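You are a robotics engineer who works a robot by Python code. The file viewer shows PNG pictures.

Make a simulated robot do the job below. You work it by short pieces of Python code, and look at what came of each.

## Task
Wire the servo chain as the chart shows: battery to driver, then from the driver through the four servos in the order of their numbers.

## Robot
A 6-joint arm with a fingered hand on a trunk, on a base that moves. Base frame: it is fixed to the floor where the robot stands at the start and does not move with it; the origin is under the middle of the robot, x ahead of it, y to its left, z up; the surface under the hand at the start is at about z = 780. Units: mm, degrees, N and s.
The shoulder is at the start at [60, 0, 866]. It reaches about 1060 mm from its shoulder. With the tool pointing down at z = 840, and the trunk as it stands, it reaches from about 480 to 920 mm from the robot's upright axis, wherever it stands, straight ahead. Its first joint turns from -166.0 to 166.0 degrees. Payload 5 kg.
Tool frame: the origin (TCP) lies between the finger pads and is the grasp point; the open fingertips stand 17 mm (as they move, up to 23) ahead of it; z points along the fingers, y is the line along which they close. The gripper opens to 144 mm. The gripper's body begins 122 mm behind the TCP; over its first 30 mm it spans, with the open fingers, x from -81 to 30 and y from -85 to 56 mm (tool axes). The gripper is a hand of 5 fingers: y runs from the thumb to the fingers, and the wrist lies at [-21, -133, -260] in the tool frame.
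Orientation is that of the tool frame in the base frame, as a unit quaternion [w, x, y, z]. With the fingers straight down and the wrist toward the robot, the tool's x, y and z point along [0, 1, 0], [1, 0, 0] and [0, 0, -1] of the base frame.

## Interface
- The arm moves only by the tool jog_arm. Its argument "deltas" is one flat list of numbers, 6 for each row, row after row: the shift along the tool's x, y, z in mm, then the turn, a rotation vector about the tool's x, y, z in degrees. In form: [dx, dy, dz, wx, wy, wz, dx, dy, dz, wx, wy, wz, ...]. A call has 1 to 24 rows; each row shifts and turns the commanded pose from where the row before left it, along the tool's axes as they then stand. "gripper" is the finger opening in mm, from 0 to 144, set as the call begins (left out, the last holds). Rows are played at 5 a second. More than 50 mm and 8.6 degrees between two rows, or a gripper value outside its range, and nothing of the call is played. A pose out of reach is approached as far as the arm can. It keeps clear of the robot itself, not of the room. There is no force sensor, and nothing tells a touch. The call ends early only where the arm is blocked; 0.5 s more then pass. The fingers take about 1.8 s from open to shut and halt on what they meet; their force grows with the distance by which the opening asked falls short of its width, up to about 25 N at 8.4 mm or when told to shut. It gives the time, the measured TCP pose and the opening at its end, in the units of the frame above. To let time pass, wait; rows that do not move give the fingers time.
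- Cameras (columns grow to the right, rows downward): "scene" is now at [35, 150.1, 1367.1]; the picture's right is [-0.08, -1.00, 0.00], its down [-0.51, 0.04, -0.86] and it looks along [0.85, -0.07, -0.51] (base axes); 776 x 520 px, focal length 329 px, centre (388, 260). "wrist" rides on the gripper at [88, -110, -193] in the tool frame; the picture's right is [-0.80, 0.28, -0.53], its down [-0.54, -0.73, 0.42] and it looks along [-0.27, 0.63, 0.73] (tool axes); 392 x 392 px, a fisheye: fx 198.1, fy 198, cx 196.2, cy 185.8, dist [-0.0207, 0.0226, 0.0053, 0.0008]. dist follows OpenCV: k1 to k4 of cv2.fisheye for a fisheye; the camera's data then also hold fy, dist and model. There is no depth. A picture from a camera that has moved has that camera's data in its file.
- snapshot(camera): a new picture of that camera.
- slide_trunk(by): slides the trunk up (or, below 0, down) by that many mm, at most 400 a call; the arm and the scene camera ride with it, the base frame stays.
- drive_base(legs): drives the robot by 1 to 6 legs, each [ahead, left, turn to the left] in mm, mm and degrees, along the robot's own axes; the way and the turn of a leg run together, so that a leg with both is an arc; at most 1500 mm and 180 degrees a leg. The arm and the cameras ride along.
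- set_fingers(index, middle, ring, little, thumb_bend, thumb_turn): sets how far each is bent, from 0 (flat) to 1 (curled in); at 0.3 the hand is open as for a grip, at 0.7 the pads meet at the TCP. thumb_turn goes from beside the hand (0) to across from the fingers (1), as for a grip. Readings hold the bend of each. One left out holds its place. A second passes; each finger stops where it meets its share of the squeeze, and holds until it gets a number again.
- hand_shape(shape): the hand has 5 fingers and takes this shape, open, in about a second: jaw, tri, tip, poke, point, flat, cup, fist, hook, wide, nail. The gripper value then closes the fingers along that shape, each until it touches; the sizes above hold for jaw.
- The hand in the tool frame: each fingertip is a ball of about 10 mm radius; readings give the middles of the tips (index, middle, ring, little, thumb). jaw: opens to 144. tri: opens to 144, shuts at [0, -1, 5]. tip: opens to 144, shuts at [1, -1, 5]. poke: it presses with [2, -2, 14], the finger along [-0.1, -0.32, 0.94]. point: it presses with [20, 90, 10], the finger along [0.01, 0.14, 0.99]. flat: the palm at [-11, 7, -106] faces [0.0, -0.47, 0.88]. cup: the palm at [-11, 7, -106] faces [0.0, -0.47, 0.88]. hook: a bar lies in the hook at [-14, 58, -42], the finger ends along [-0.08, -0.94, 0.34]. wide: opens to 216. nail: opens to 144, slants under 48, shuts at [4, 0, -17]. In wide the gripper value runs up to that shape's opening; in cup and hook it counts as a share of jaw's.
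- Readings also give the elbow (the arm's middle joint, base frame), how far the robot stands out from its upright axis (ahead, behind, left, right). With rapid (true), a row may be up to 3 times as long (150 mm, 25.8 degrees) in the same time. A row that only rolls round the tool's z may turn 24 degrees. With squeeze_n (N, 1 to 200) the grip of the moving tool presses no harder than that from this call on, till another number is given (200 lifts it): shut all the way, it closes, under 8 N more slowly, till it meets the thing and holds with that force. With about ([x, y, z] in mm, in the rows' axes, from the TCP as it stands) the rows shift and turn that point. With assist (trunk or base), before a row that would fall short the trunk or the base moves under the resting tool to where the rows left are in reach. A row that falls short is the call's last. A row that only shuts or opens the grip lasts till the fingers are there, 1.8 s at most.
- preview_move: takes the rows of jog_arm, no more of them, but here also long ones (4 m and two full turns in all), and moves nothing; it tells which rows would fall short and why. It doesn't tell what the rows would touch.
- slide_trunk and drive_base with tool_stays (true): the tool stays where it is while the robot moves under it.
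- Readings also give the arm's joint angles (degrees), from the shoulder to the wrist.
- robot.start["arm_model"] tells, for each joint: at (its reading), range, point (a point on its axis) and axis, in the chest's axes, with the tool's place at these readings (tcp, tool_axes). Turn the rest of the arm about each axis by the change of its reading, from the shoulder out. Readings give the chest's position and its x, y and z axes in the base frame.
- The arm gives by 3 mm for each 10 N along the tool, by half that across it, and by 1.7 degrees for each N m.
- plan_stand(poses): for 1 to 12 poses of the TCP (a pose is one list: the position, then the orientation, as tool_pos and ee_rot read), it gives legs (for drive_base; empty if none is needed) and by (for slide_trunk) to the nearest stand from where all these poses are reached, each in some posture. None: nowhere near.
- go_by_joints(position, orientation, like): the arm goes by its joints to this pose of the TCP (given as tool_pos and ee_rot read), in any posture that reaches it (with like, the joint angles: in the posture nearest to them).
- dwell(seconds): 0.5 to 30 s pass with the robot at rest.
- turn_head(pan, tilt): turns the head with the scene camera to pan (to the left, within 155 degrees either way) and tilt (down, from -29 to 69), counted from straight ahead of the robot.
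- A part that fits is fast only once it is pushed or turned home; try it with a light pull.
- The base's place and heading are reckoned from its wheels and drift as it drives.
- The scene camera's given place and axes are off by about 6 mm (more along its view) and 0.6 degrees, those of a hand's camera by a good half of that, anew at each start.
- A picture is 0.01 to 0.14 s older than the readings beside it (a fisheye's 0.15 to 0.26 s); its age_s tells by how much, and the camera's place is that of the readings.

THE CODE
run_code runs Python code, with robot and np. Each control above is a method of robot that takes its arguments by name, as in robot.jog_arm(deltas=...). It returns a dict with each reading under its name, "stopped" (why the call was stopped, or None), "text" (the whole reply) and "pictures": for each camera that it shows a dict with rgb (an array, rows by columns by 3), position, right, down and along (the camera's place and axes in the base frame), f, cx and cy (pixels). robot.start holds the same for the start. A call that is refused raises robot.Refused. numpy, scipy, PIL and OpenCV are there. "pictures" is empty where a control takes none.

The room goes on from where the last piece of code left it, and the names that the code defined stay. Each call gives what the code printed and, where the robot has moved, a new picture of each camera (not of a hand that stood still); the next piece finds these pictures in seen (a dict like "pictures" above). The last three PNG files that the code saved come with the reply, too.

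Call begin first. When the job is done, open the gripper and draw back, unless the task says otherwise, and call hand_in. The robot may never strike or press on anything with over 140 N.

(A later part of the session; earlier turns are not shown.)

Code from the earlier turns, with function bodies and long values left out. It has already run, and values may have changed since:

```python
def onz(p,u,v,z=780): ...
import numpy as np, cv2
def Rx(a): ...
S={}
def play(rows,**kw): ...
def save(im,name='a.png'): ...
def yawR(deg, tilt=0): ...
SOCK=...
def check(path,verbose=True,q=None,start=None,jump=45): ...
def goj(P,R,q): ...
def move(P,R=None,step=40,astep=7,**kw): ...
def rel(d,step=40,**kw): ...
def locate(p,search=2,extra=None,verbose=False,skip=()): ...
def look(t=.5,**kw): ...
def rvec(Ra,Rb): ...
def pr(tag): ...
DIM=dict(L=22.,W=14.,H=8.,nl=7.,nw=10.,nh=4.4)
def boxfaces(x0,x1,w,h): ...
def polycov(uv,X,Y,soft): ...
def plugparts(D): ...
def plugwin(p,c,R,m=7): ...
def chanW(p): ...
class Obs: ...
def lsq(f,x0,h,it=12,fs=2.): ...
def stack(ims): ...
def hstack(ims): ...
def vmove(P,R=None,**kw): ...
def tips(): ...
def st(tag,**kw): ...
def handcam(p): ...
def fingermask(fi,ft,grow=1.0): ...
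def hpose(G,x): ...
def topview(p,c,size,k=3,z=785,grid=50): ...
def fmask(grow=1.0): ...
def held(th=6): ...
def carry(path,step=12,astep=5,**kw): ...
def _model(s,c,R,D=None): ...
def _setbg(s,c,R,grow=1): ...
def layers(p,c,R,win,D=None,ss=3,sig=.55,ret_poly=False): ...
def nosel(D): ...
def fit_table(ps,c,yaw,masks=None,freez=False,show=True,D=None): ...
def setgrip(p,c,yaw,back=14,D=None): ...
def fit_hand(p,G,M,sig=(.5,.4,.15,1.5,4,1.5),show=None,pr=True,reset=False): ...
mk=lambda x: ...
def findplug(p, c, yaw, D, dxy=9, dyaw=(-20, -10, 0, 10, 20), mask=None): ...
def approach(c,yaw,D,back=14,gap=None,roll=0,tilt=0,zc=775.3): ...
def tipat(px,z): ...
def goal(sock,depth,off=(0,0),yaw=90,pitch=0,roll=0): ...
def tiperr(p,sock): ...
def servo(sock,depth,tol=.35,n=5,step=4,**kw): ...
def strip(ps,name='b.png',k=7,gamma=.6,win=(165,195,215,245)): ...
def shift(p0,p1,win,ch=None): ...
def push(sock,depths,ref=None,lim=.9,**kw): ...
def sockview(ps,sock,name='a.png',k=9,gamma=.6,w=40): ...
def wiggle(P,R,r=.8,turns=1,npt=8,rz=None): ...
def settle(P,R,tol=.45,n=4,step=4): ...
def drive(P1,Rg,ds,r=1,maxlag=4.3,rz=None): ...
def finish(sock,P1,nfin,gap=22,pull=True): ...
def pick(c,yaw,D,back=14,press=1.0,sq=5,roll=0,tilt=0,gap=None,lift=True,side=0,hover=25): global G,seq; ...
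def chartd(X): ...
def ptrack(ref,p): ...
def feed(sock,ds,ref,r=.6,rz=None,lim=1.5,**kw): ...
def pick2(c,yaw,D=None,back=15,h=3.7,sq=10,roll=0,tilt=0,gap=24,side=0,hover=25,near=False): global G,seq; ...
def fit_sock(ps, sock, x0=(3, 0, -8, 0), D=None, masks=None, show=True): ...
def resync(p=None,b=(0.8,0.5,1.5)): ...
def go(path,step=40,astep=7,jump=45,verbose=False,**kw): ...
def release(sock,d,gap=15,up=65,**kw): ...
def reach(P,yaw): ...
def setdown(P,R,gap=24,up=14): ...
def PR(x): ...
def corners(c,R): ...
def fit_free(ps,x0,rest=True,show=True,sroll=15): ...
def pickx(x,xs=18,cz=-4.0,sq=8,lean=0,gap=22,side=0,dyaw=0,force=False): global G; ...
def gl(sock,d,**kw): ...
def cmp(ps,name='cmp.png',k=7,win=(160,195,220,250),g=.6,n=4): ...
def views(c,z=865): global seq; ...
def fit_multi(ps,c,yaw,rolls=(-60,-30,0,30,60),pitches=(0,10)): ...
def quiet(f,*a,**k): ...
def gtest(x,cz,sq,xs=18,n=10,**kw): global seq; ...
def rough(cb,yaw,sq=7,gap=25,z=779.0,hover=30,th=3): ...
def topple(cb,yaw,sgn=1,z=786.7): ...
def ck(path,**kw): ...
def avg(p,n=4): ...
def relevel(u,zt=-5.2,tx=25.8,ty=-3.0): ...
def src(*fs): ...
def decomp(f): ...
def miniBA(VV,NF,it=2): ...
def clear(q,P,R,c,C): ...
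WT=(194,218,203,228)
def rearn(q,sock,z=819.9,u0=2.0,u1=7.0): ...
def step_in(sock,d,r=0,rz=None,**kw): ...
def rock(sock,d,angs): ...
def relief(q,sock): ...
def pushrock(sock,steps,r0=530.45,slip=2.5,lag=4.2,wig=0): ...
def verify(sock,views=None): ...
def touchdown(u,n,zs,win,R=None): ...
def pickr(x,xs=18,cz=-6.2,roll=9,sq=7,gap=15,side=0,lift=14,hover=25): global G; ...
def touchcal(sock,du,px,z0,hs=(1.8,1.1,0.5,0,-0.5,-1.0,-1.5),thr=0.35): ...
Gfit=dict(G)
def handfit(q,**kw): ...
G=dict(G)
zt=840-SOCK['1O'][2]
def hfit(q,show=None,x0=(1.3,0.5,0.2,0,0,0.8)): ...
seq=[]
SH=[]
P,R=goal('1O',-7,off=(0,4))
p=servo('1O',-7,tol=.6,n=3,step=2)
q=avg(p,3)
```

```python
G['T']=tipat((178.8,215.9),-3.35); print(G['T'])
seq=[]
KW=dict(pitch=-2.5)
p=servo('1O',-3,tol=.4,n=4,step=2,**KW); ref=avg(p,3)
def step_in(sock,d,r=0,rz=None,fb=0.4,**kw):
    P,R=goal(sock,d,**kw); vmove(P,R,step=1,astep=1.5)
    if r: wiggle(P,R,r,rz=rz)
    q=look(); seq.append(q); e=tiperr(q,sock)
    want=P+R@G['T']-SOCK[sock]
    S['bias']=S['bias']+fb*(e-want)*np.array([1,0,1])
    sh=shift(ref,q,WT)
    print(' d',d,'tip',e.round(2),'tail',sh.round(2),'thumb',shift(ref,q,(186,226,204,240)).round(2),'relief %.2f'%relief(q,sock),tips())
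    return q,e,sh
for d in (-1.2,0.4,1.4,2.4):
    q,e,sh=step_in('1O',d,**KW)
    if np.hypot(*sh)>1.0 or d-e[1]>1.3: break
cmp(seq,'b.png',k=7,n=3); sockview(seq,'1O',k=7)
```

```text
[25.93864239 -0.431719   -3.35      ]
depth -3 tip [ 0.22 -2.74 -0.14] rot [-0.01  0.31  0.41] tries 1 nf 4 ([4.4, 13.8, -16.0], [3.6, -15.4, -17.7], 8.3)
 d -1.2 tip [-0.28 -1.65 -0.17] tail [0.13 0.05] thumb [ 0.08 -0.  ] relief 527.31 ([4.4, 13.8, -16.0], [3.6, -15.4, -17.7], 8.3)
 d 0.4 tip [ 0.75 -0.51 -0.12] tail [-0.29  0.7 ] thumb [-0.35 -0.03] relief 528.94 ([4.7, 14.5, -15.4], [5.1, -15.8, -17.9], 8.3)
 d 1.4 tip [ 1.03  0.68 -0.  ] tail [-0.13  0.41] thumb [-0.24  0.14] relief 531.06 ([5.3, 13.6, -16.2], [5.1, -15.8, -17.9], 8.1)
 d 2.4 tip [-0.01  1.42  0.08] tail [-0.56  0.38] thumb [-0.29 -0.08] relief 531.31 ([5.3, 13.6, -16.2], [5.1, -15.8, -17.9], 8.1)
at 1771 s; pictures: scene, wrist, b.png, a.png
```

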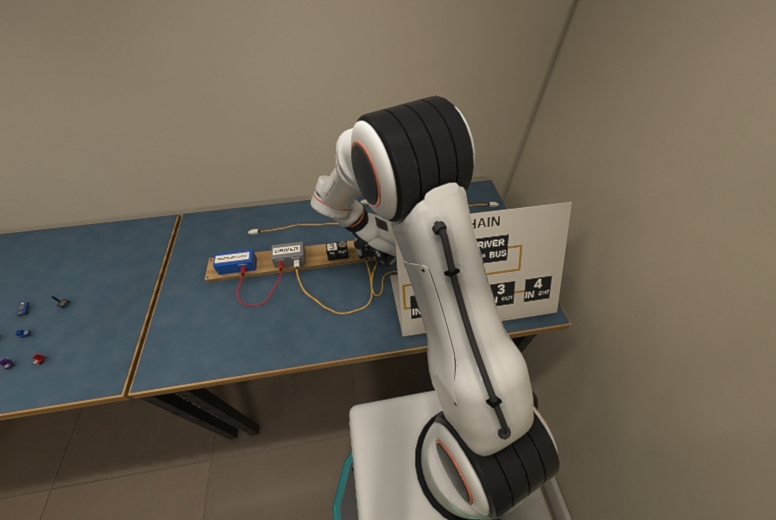

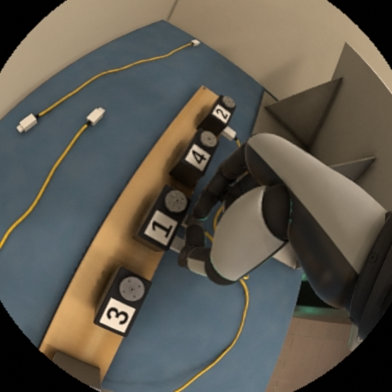

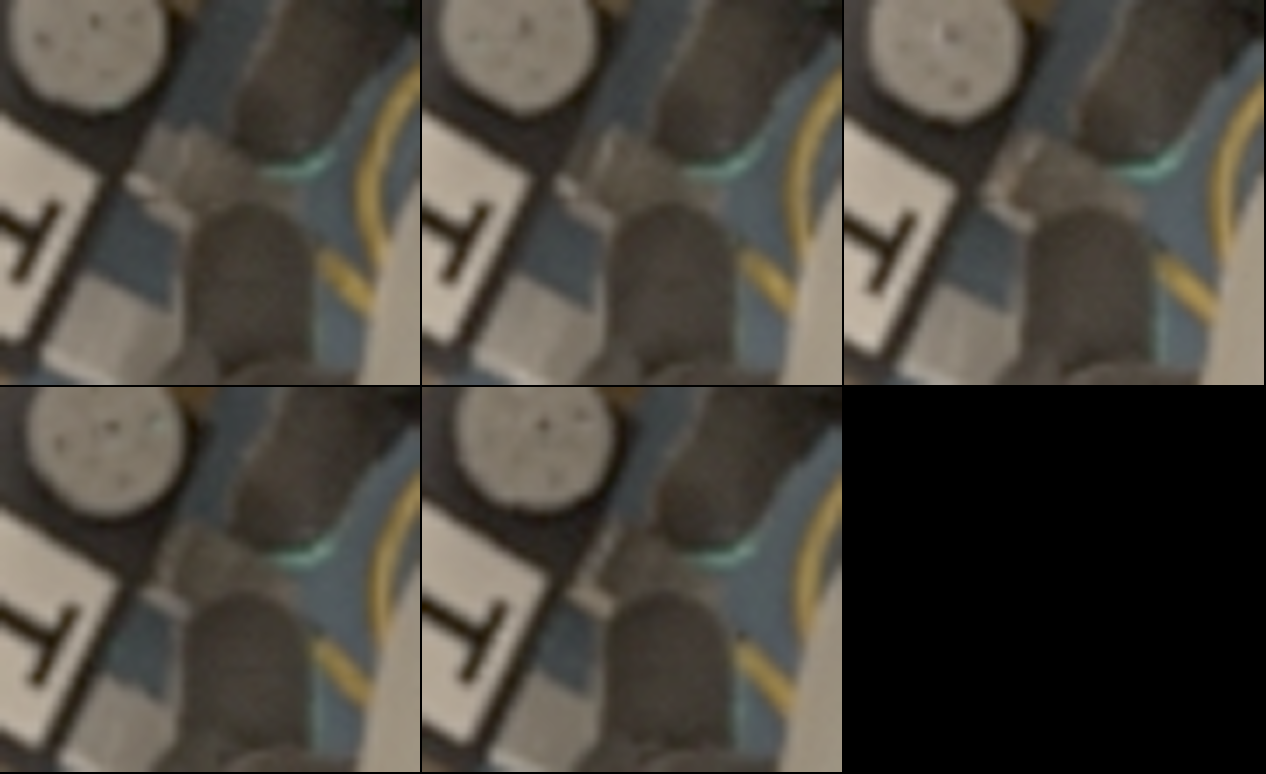

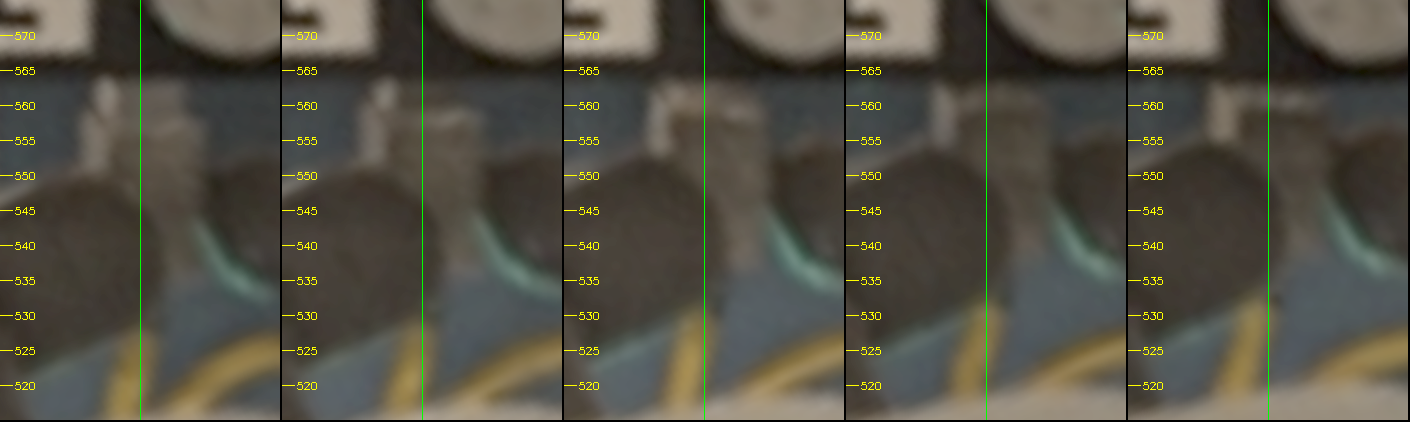

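```python
n0=len(seq)
for d,rl in ((3.0,-3),(3.2,3),(3.6,0)):
    q,e,sh=step_in('1O',d,roll=rl,**KW)
    if np.hypot(*sh)>1.6 or not held(4): break
cmp(seq[n0-1:],'b.png',k=7,n=4); sockview(seq[n0-1:],'1O',k=9,gamma=0.5)
```

```text
d 3.0 tip [-0.51  3.02  0.51] tail [-0.05  0.09] thumb [-0.42 -0.91] relief 531.44 ([4.8, 12.7, -15.6], [5.1, -15.8, -17.9], 7.5)
 d 3.2 tip [0.3  2.53 1.08] tail [0.43 0.01] thumb [-0.41 -1.05] relief 531.31 ([4.5, 12.1, -15.5], [4.1, -16.1, -17.7], 6.8)
 d 3.6 tip [-0.    3.05  0.38] tail [ 0.18 -0.18] thumb [-0.08 -1.07] relief 531.94 ([5.5, 13.8, -15.1], [4.1, -16.1, -17.7], 6.7)
at 1776 s; pictures: scene, wrist, b.png, a.png
```

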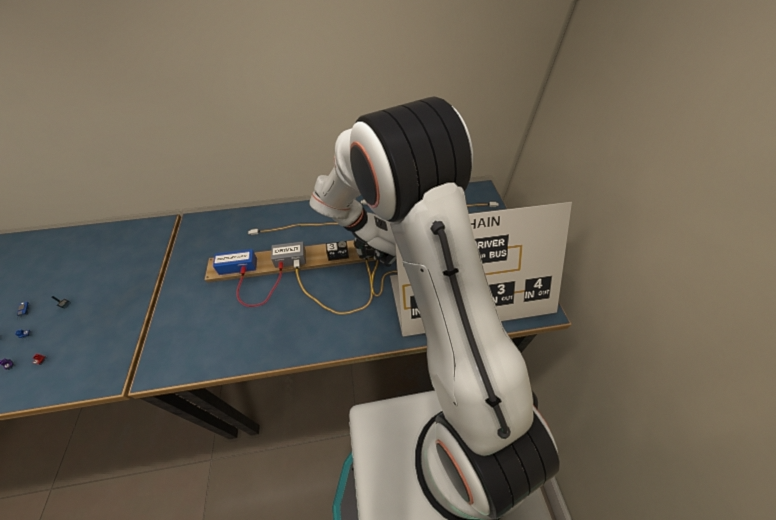

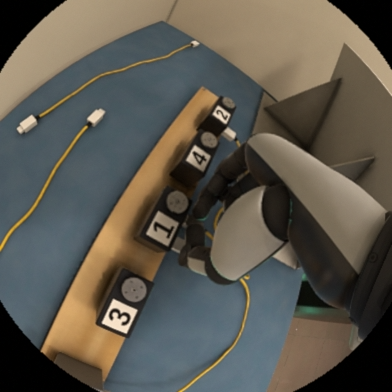

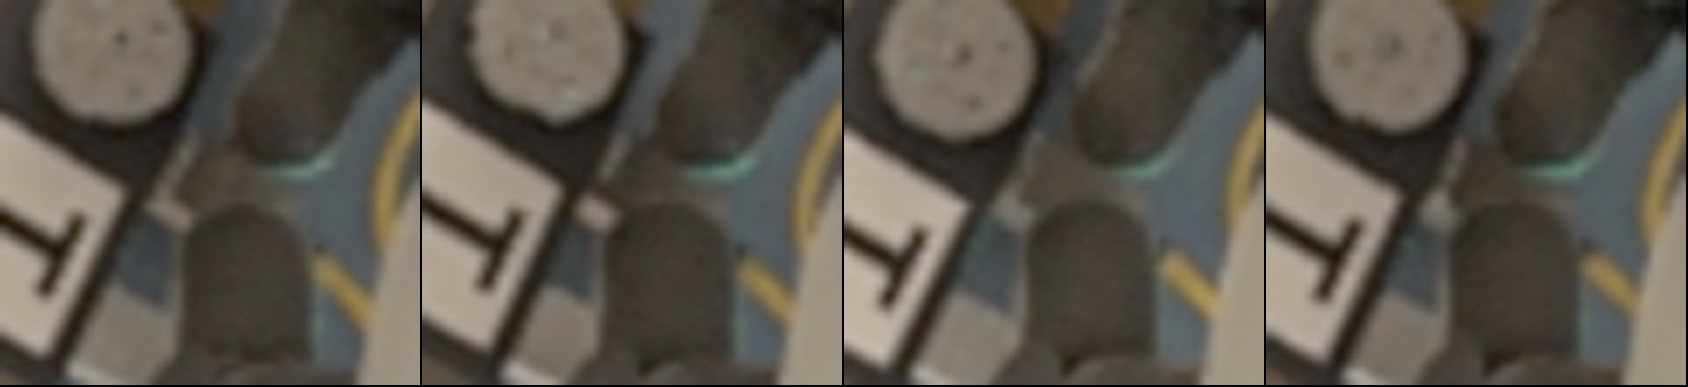

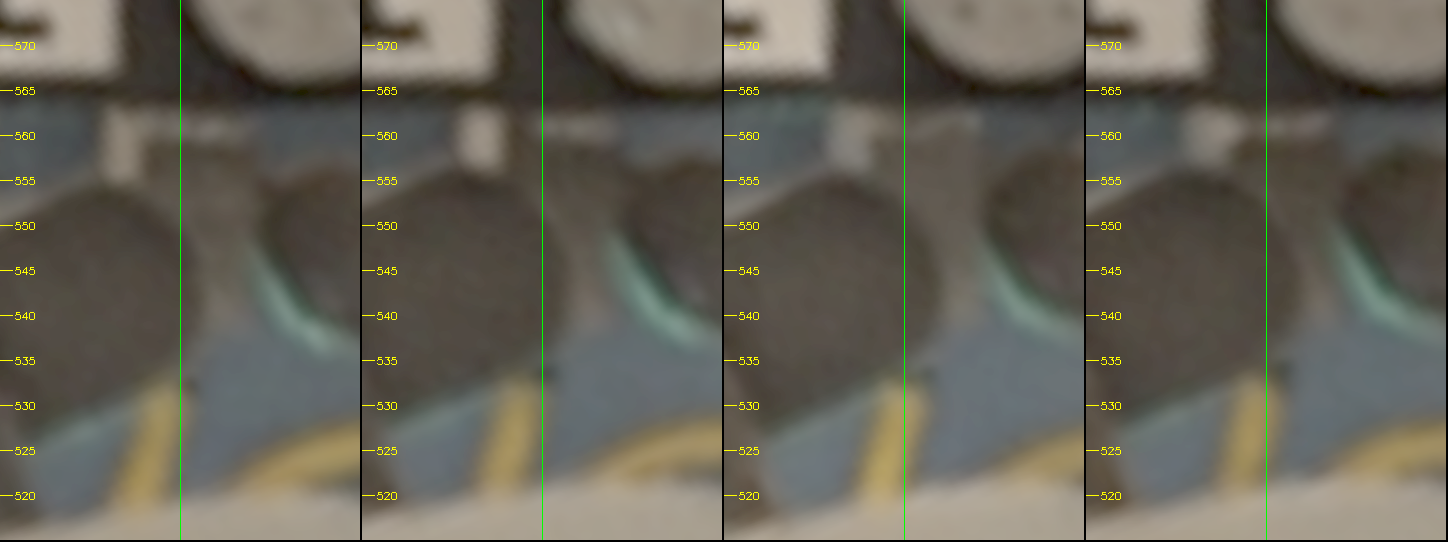

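```python
n0=len(seq)
for sq in (11,15,19):
    play([[0]*6],gripper=0,squeeze_n=sq); q=look(); seq.append(q)
    print(sq,tiperr(q,'1O').round(2),relief(q,'1O'),shift(ref,q,WT).round(2),tips())
    if not held(3.5): break
if held(3.5):
  for d,rl in ((4.4,-3),(5.2,1)):
    q,e,sh=step_in('1O',d,roll=rl,**KW)
    if np.hypot(*sh)>2 or not held(3.5): break
sockview(seq[n0:],'1O',k=8,gamma=0.5)
```

```text
11 [0.14 3.11 0.26] 532.0625 [ 0.32 -0.33] ([5.5, 13.8, -15.1], [4.1, -14.6, -17.5], 6.8)
15 [-0.24  3.55  0.49] 532.3125 [0.89 0.22] ([3.6, 12.4, -14.9], [2.5, -15.1, -18.1], 6.5)
19 [0.01 3.14 0.43] 532.0625 [ 0.46 -0.37] ([5.3, 14.6, -15.1], [4.7, -14.5, -19.0], 5.5)
 d 4.4 tip [-0.03  3.49  0.77] tail [ 0.2  -0.38] thumb [-0.02 -1.09] relief 531.94 ([5.3, 14.6, -15.1], [2.7, -14.5, -18.3], 5.5)
 d 5.2 tip [0.48 3.77 0.86] tail [ 0.53 -0.35] thumb [ 0.04 -0.74] relief 532.31 ([4.2, 12.9, -15.7], [2.7, -14.5, -18.3], 5.3)
at 1782 s; pictures: scene, wrist, a.png
```

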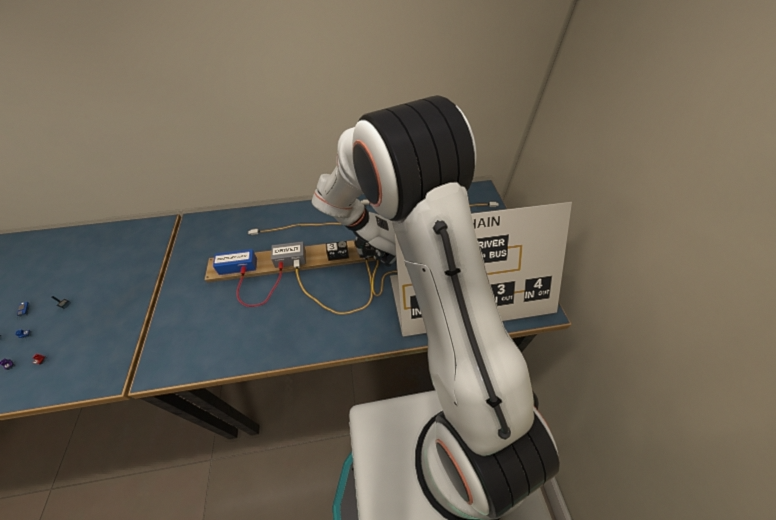

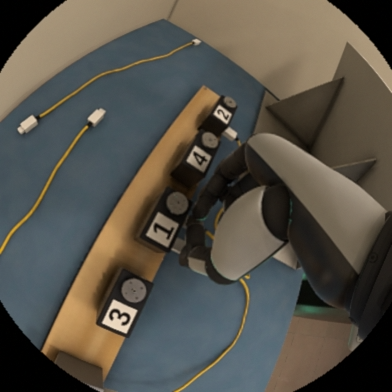

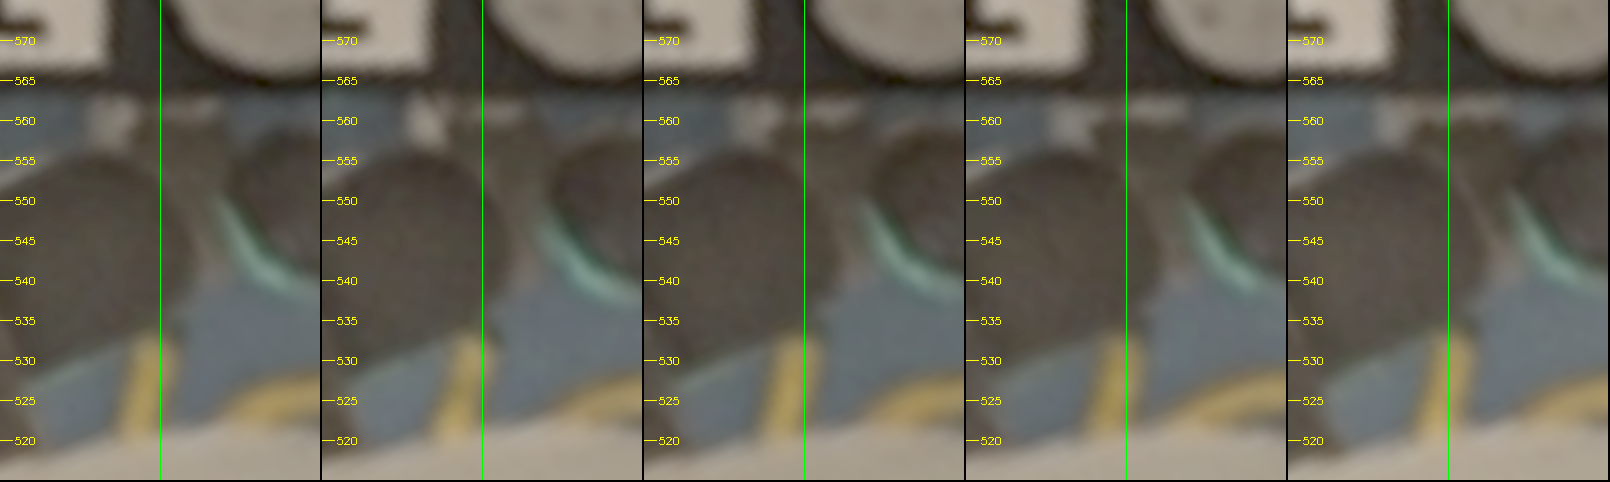

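```python
n0=len(seq)
play([[0]*6],gripper=0,squeeze_n=24)
for d,rl in ((5.8,0),(6.5,-2),(7.2,1)):
    q,e,sh=step_in('1O',d,r=0.8,rz=0.5,roll=rl,**KW)
    if e[1]-(relief(q,'1O')-530.45)>3.2 or not held(3.3): break
sockview(seq[n0-1:],'1O',k=8,gamma=0.5)
```

```text
d 5.8 tip [0.19 3.73 0.3 ] tail [-1.18 -0.54] thumb [-1.9  -1.62] relief 533.69 ([7.5, 13.1, -15.3], [4.7, -15.5, -16.9], 4.3)
 d 6.5 tip [-1.05  6.11  0.61] tail [-0.13  1.24] thumb [-3.65 -2.71] relief 535.44 ([3.2, 13.8, -15.0], [6.7, -15.3, -16.5], 3.6)
 d 7.2 tip [0.19 7.16 0.64] tail [0.56 1.21] thumb [-1.95 -1.79] relief 533.31 ([3.2, 13.8, -15.0], [4.4, -14.9, -17.1], 3.5)
at 1793 s; pictures: scene, wrist, a.png
```

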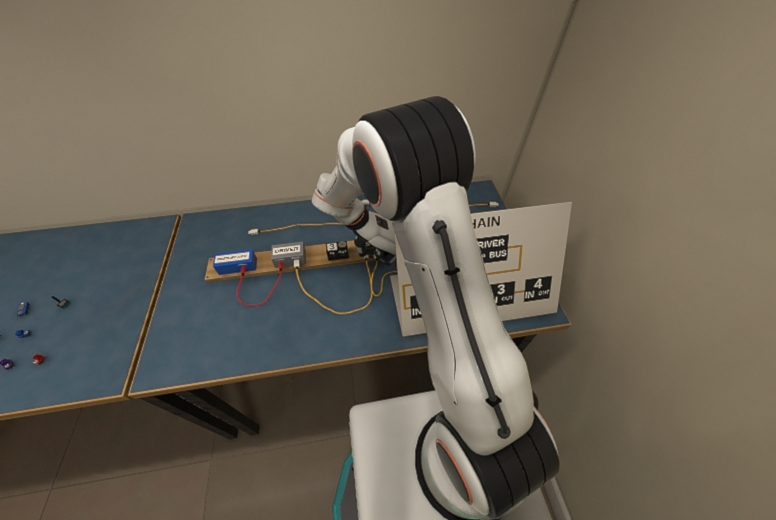

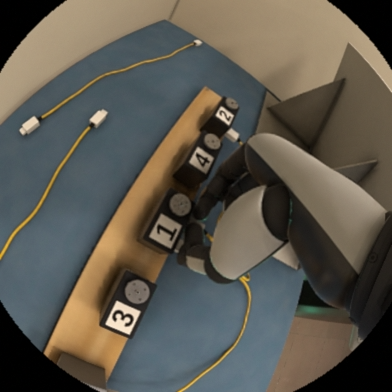

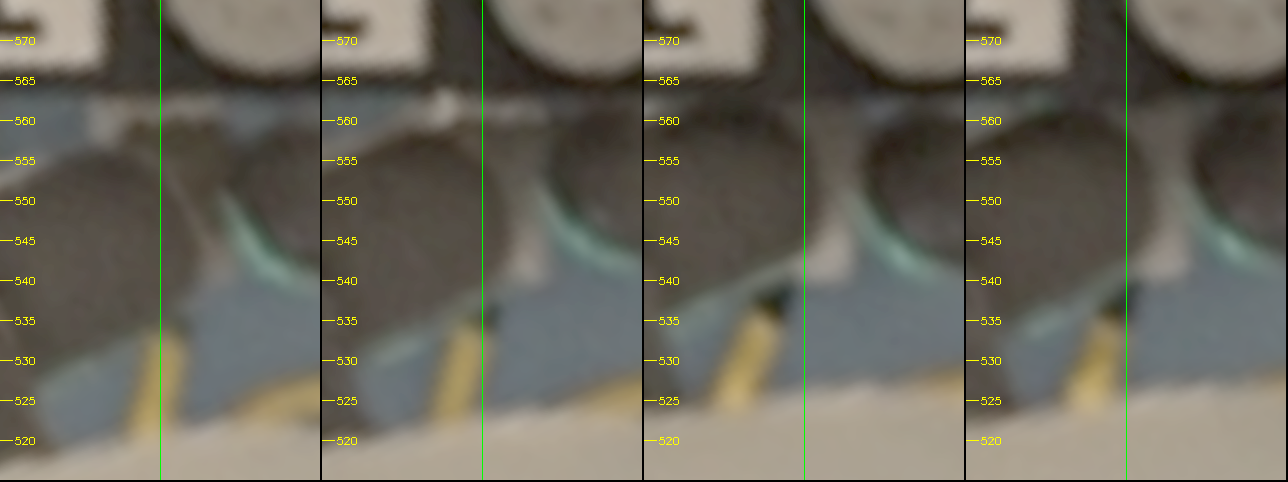

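```python
cmp(seq[-4:],'b.png',k=14,win=(170,203,220,243),n=2,g=0.55)
```

```text
at 1793 s; pictures: b.png
```

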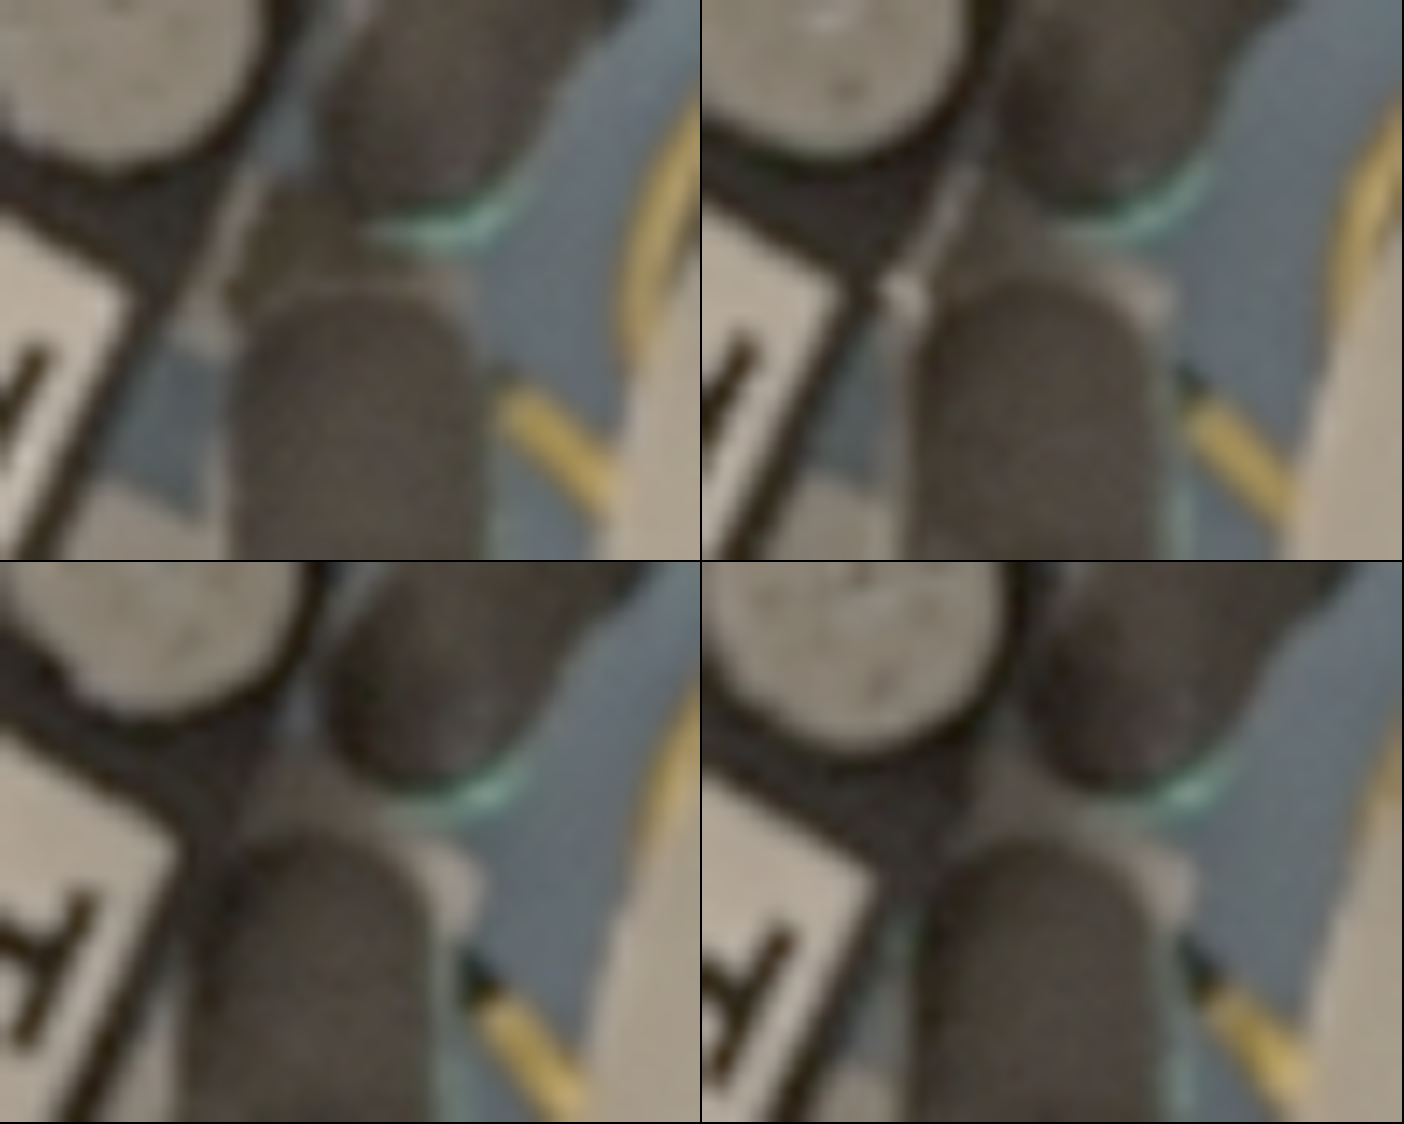

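```python
n0=len(seq)
play([[0]*6],gripper=0,squeeze_n=8); q=st('soft')
play([[0]*6],gripper=11); q=st('open11')
play([[0]*6],gripper=15); q=st('open15')
sockview(seq[n0-1:],'1O',k=8,gamma=0.5)
```

```text
soft [1076.8   548.82  811.45] [ 0.08 -0.11  0.15] ([4.0, 12.7, -15.4], [2.0, -14.8, -18.5], 4.6)
open11 [1076.53  549.31  811.24] [ 0.04 -0.06  0.25] ([4.0, 14.9, -16.3], [3.6, -17.3, -18.0], 11.3)
open15 [1076.53  549.31  811.18] [ 0.04 -0.07  0.24] ([3.9, 17.8, -16.0], [2.6, -18.8, -18.1], 14.6)
at 1797 s; pictures: scene, wrist, a.png
```

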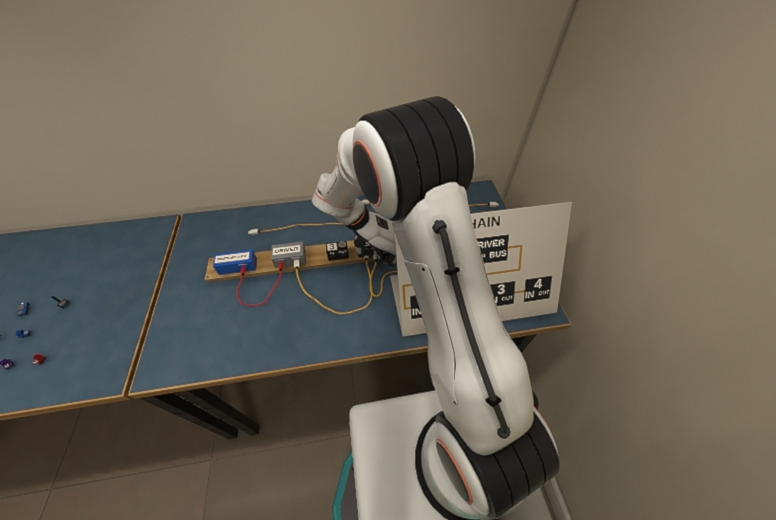

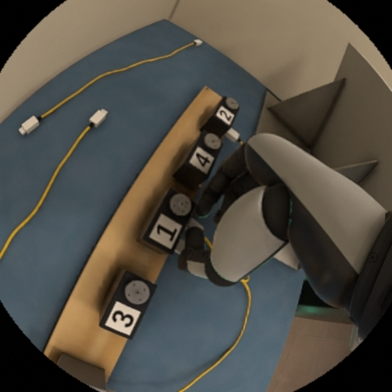

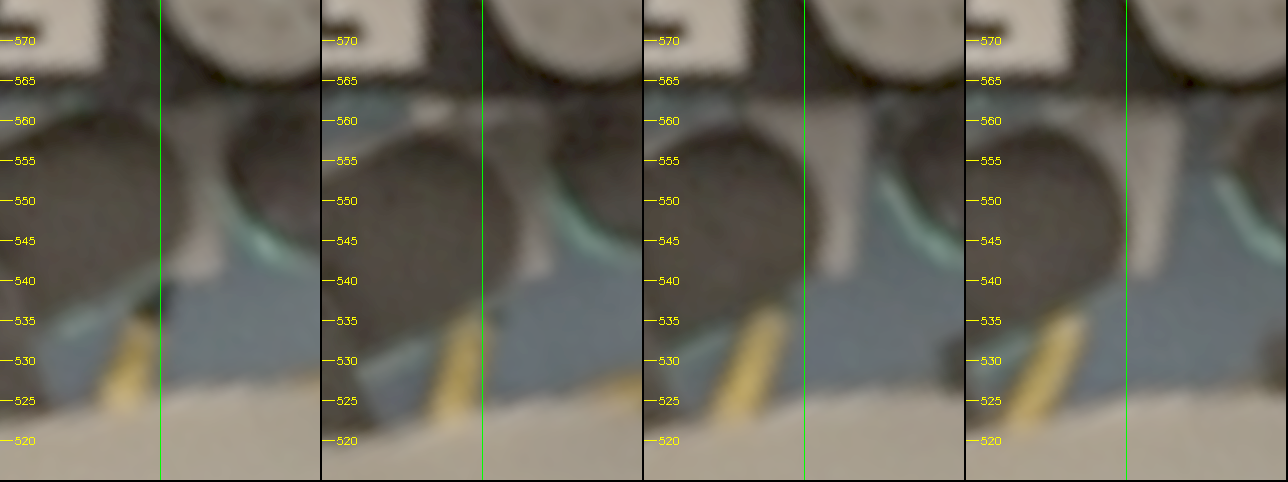

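```python
src(fit_sock)
x=fit_sock([seq[-1]],'1O',x0=(2,0,-14,0),masks=[fmask(1.5)])
```

```text
def fit_sock (ps, sock, x0=(3, 0, -8, 0), D=None, masks=None, show=True) :
    if_true D ->L38; D; L38:<DIM>; D=DIM; if_true masks ->L86; masks; L86:<([None]*len(ps))>; masks=([None]*len(ps)); ps_=<R=((Rz((90+x[1]))@Ry(x[2]))@Rx(x[3])); return (((SOCK[sock]+[x[4],0,x[5]])+(R[(None:None,0)]*(x[0]-D['nl']))),R)>; ms=[]; L128:<zip(ps,masks)>; _=next(zip(ps,masks)) else L650; p=_0; m=_1; mm=np.zeros((392, 392),np.uint8); s_=SOCK[sock]; if_false (p['position'][1]>566) ->L340; poly=[[(s_[0]-20),568,838],[(s_[0]+20),568,838],[(s_[0]+20),600,838],[(s_[0]-20),600,838]]; goto L464; L340:; poly=[[(s_[0]-20),568,821],[(s_[0]+20),568,821],[(s_[0]+20),568,838],[(s_[0]+20),600,838],[(s_[0]-20),600,838],[(s_[0]-20),568,838]]; L464:; cv2.fillPoly(mm,[proj(p,poly).astype(np.int32)],1); if_none m ->L628; goto L630; L628:<m>; L630:<False>; (mm>0)((m|False)); goto L128; L650:<ms.append>; ms.append; x=np.r_[(x0,0,0)].astype(float); L758:<range(3)>; it=next(range(3)) else L918; L798:<zip(ps,ms)>; _=next(zip(ps,ms)) else L856; p=_0; m=_1; goto L798; L856:<Obs(*[p]+*ps_(x)+*m+*D,**)>; Obs(*[p]+*ps_(x)+*m+*D,**); SWAP; m=p; p=m; O=?; _=lsq(<L78:<O>; o=next(O) else L166; goto L78; L166:; (o.res(*ps_(x),**)/(3+(0.06*o.con))); o=np.concatenate; return ?[(np.r_(o),(x[3]/2),(x[4:None]/0.3))]; SWAP; SWAP; o=?; RERAISE>,x,(0.15, 0.7, 0.7, 0.7, 0.1, 0.1)); x=_0; r_=_1; cov=_2; goto L758; L918:; if_false show ->L1060; L970:<O>; o=next(O) else L1032; goto L970; L1032:<o.show(*ps_(x)+*9,**)>; o.show(*ps_(x)+*9,**); o=stack; ?(save(o),'f.png'); L1060:; print(sock,('depth %.2f yaw %.1f pitch %.1f roll %.1f off %.2f %.2f'%tuple(x))); return (ps_(x)+(x)); SWAP; SWAP; m=?; p=?; RERAISE; SWAP; SWAP; o=?; RERAISE
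1O depth -0.94 yaw -0.5 pitch -21.0 roll -0.0 off -0.31 -0.12
at 1797 s; pictures: f.png
```

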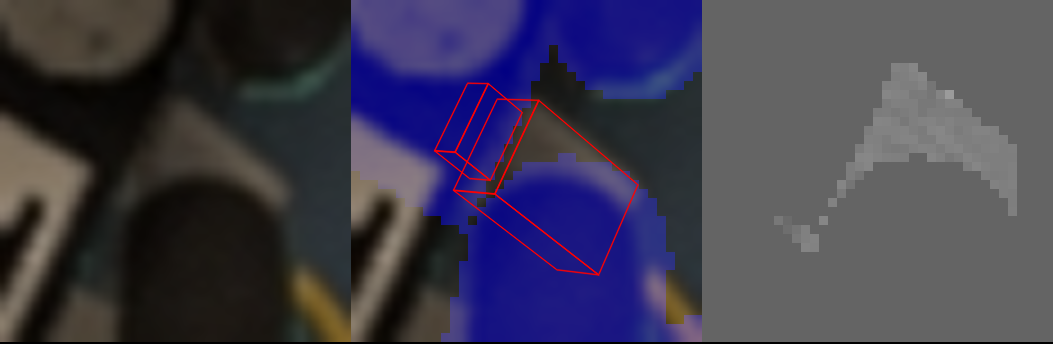

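```python
n0=len(seq)
R=yawR(90,6)@Rx(12)
print('x axis',R[:,0].round(2))
nail=np.array((1075.6,552.0,811.9))
P=nail-R@np.array((4,-1.0,-3.8))
print(P,ck([(P-S['bias'],R)]))
vmove(P,R,step=2,astep=2); q=st('low')
play([[0]*6],gripper=0,squeeze_n=7); q=st('shut')
sockview(seq[n0-1:],'1O',k=8,gamma=0.5); cmp(seq[n0-1:],'b.png',k=8,n=3)
```

```text
x axis [0.   0.99 0.1 ]
[1075.78808318  548.43217332  807.57851444] (True, ['[1076.  547.  806.] q [-17.  34. 108. -51.  55. 121.] err 0.0 jump 7', "  {'table': (43, 'knuckles'), 'board': (12, 'knuckles'), 'wall': (218, 'cam'), 'rwall': (327, 'upper'), 'chart': (7, 'knuckles')} True"])
low [1075.86  547.73  807.03] [-0.16 -0.    0.18] ([3.9, 17.8, -16.0], [2.6, -18.8, -18.1], 15.4)
shut [1075.85  547.38  806.67] [-0.23 -0.04  0.14] ([5.3, 13.5, -15.6], [3.9, -16.6, -17.5], 8.0)
at 1800 s; pictures: scene, wrist, a.png, b.png
```

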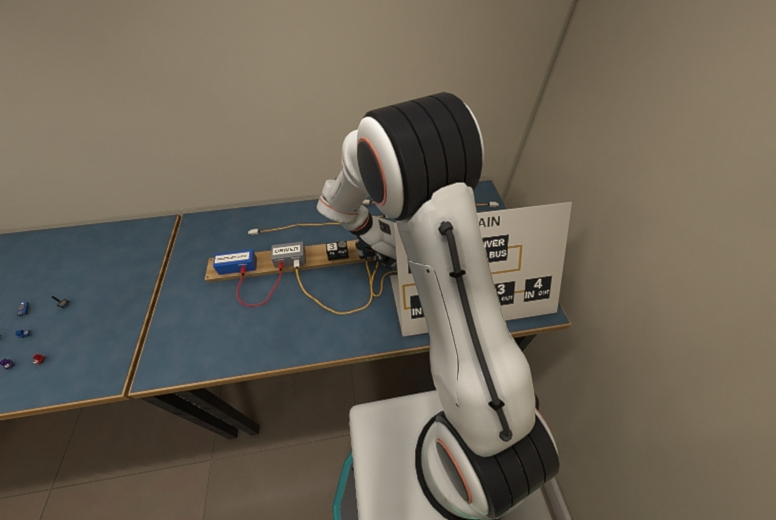

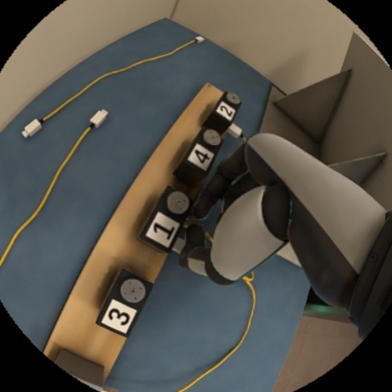

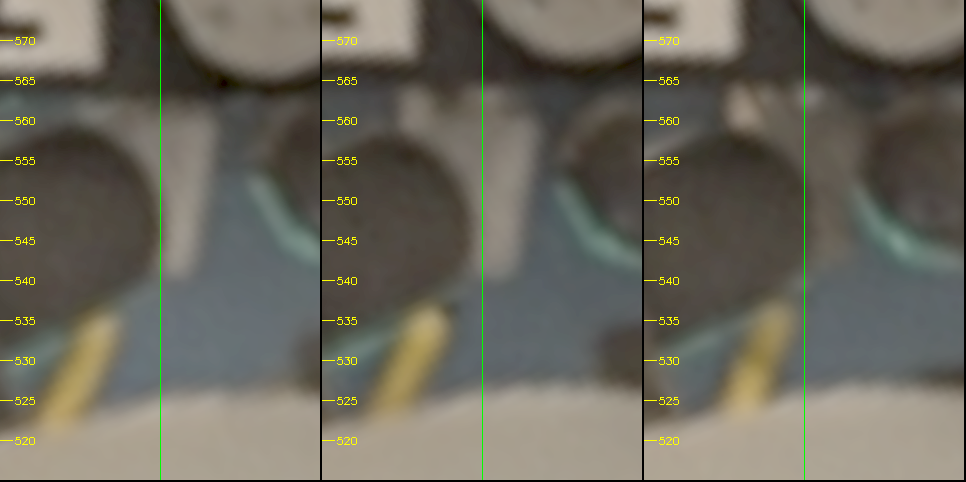

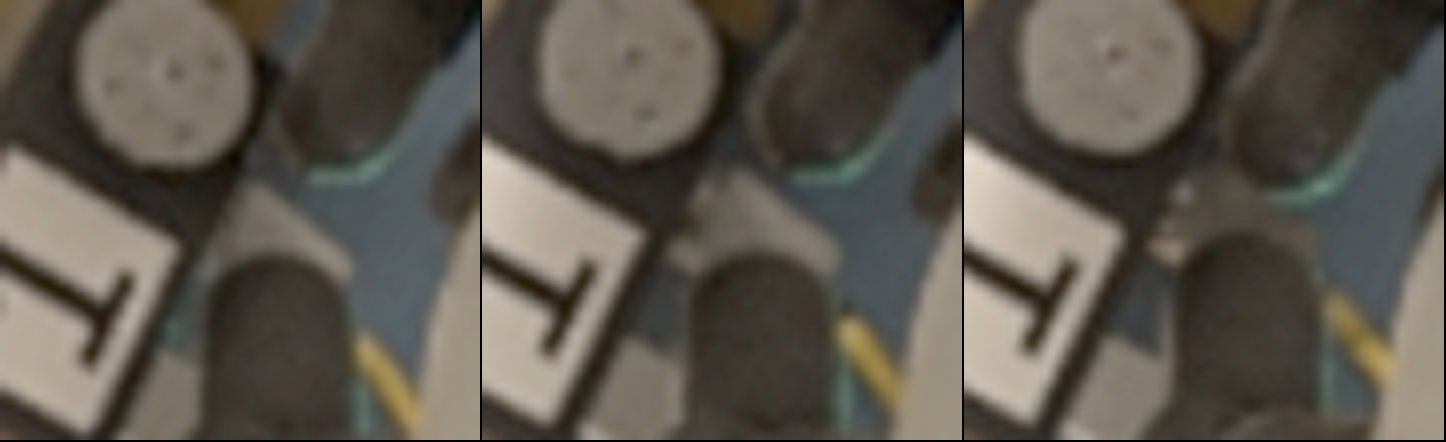

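```python
def fm_at(fi,ft,grow=1.5): return fingermask(fi,ft,grow)
src(fmask)
r_=S['r']
S['r']=dict(r_); S['r']['fingertips']=[[3.9,17.8,-16.0]]+r_['fingertips'][1:4]+[[2.6,-18.8,-18.1]]
mo=fmask(1.5); S['r']=r_
for x0 in ((2,0,-12,0),(0,0,-20,0)):
    xs_=fit_sock([seq[-3],seq[-2]],'1O',x0=x0,masks=[mo,mo])
xs2=fit_sock([seq[-1]],'1O',x0=(2,0,-14,0),masks=[fmask(1.5)],show=False)
c,Rp=xs_[0],xs_[1]; q=seq[-1]
print('in hand',(q['Rv'].T@(c-q['Pv'])).round(2),(q['Rv'].T@(c-12*Rp[:,0]-q['Pv'])).round(2))
```

```text
def fmask (grow=1.0) :
    _=tips(); fi=_0; ft=_1; _=_2; fi=np.array(fi); ft=np.array(ft); if_false (S['r']['shape']!='nail') ->L222; if_false (fi[2]>-8) ->L222; return fingermask((fi+FOFF),(ft+FOFF),grow); L222:; fi=(fi+FOFF); ft=(ft+FOFF); pc=handcam(V[0]); m=np.zeros((1568, 1568),np.uint8); seg=<L50:<np.linspace(0,1,12)>; t=next(np.linspace(0,1,12)) else L388; X=(a+((b-a)*t)); uv=proj(pc,X)[0]; r=((((r0+((r1-r0)*t))/np.linalg.norm((X-CAMP)))*198)+grow); cv2.circle(m,(int((uv[0]*64)),int((uv[1]*64))),int((r*64)),1,-1,cv2.LINE_8,4); goto L50; L388:; return None>; seg(fi,(fi+(2, 28, -7)),9,10); seg((fi+(2, 28, -7)),(fi+(6, 48, -38)),10,11); seg(ft,(ft+(0, -34, -9)),10.3,11); seg((ft+(0, -34, -9)),(ft+(0, -40, -60)),13,17); return (m.reshape(392,4,392,4).mean((1, 3))>0.4)
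1O depth 1.29 yaw -4.8 pitch -12.6 roll 0.2 off -0.39 -0.03
1O depth 1.29 yaw -4.8 pitch -12.6 roll 0.2 off -0.39 -0.02
1O depth 1.06 yaw -7.2 pitch -1.8 roll 4.5 off 0.28 0.07
in hand [15.8  -1.95 -6.19] [ 3.93 -2.64 -4.57]
at 1800 s; pictures: f.png
```

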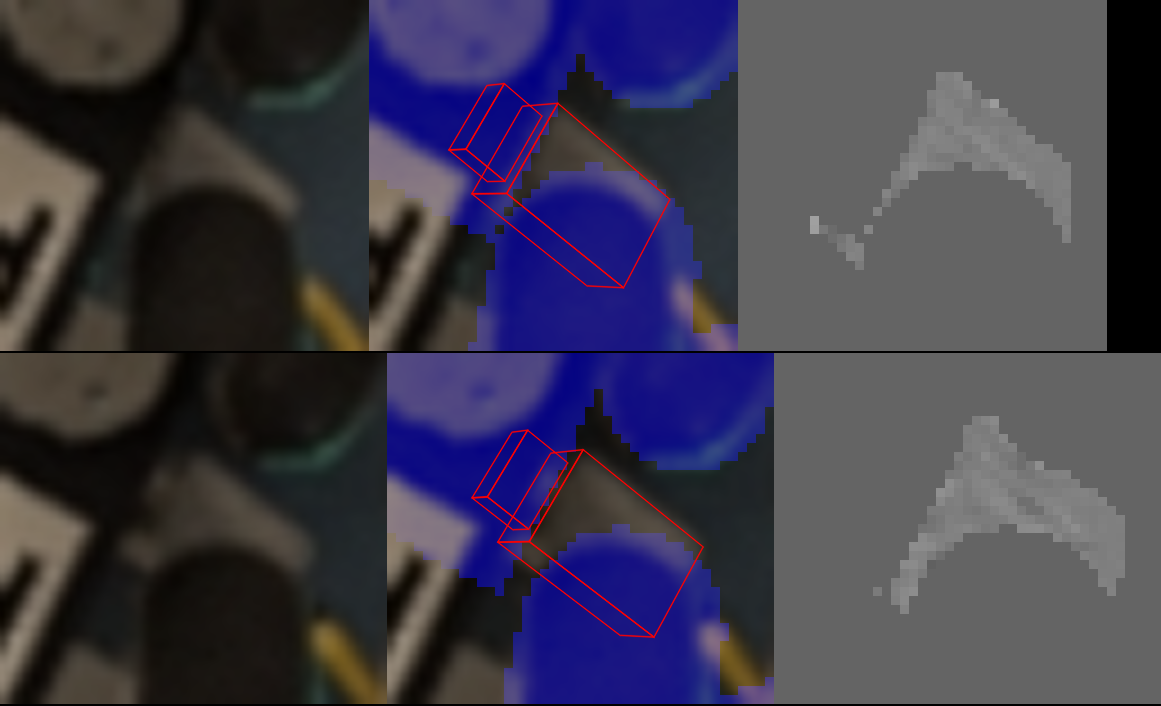

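```python
seq=[]; S['th']=3
R=S['cmd'][1]
rel((0,-3,0.3),step=1); rel((0,-6,3),step=3); q=st('out')
ok=carry([((1066,533,835),yawR(93,4)@Rx(12)),((1020,520,830),yawR(105,4)@Rx(12)),((985,503,800),yawR(120,5)@Rx(12))],step=14)
if ok:
    R=yawR(120,5)@Rx(12)
    vmove((982,501,786),R,step=5); q=st('pre'); S['bias']=q['Pv']-S['cmd'][0]
    vmove((982,501,779.3),R,step=2); q=st('down')
    play([[0]*6],gripper=18); rel((0,0,25),step=5); q=st('open')
    ps=[q]
    for P,yw in [((990,500,835),110),((990,505,830),150)]:
        go([(np.array(P)-S['bias'],yawR(yw))],step=20); ps.append(st('v'))
    cmp(seq,'b.png',k=6,n=3)
    c,yw=findplug(ps[1],np.array((974,514,783.1)),120,DIM,mask=fmask(2))
    xB=fit_free(ps,(c[0],c[1],783.2,yw,3,0))
```

```text
out [1075.8   539.04  809.53] [-0.17 -0.04  0.19] ([5.3, 13.5, -15.6], [3.9, -16.6, -17.5], 7.6)
pre [983.34 500.36 786.87] [0.42 0.08 0.06] ([5.3, 13.5, -15.6], [2.7, -15.3, -18.5], 7.7)
down [982.64 501.15 780.99] [0.38 0.01 0.05] ([3.7, 15.0, -14.8], [2.7, -15.3, -18.5], 7.1)
open [981.83 500.82 803.67] [0.12 0.3  0.38] ([3.8, 19.6, -15.3], [3.6, -20.4, -18.9], 17.8)
v [989.14 500.78 834.13] [0.22 0.06 0.33] ([3.8, 19.6, -15.3], [3.6, -20.4, -18.9], 17.8)
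v [989.81 505.41 829.39] [ 0.38 -0.26  0.41] ([3.8, 19.6, -15.3], [3.6, -20.4, -18.9], 17.8)
coarse [9.300e-01 9.710e+02 5.155e+02 1.400e+02]
fit [971.44 515.09 783.1  141.5 ] rms 5.4
free [970.76 515.41 783.24 139.9    9.48   1.82] zmin 779.07
at 1817 s; pictures: scene, wrist, b.png, f.png
```

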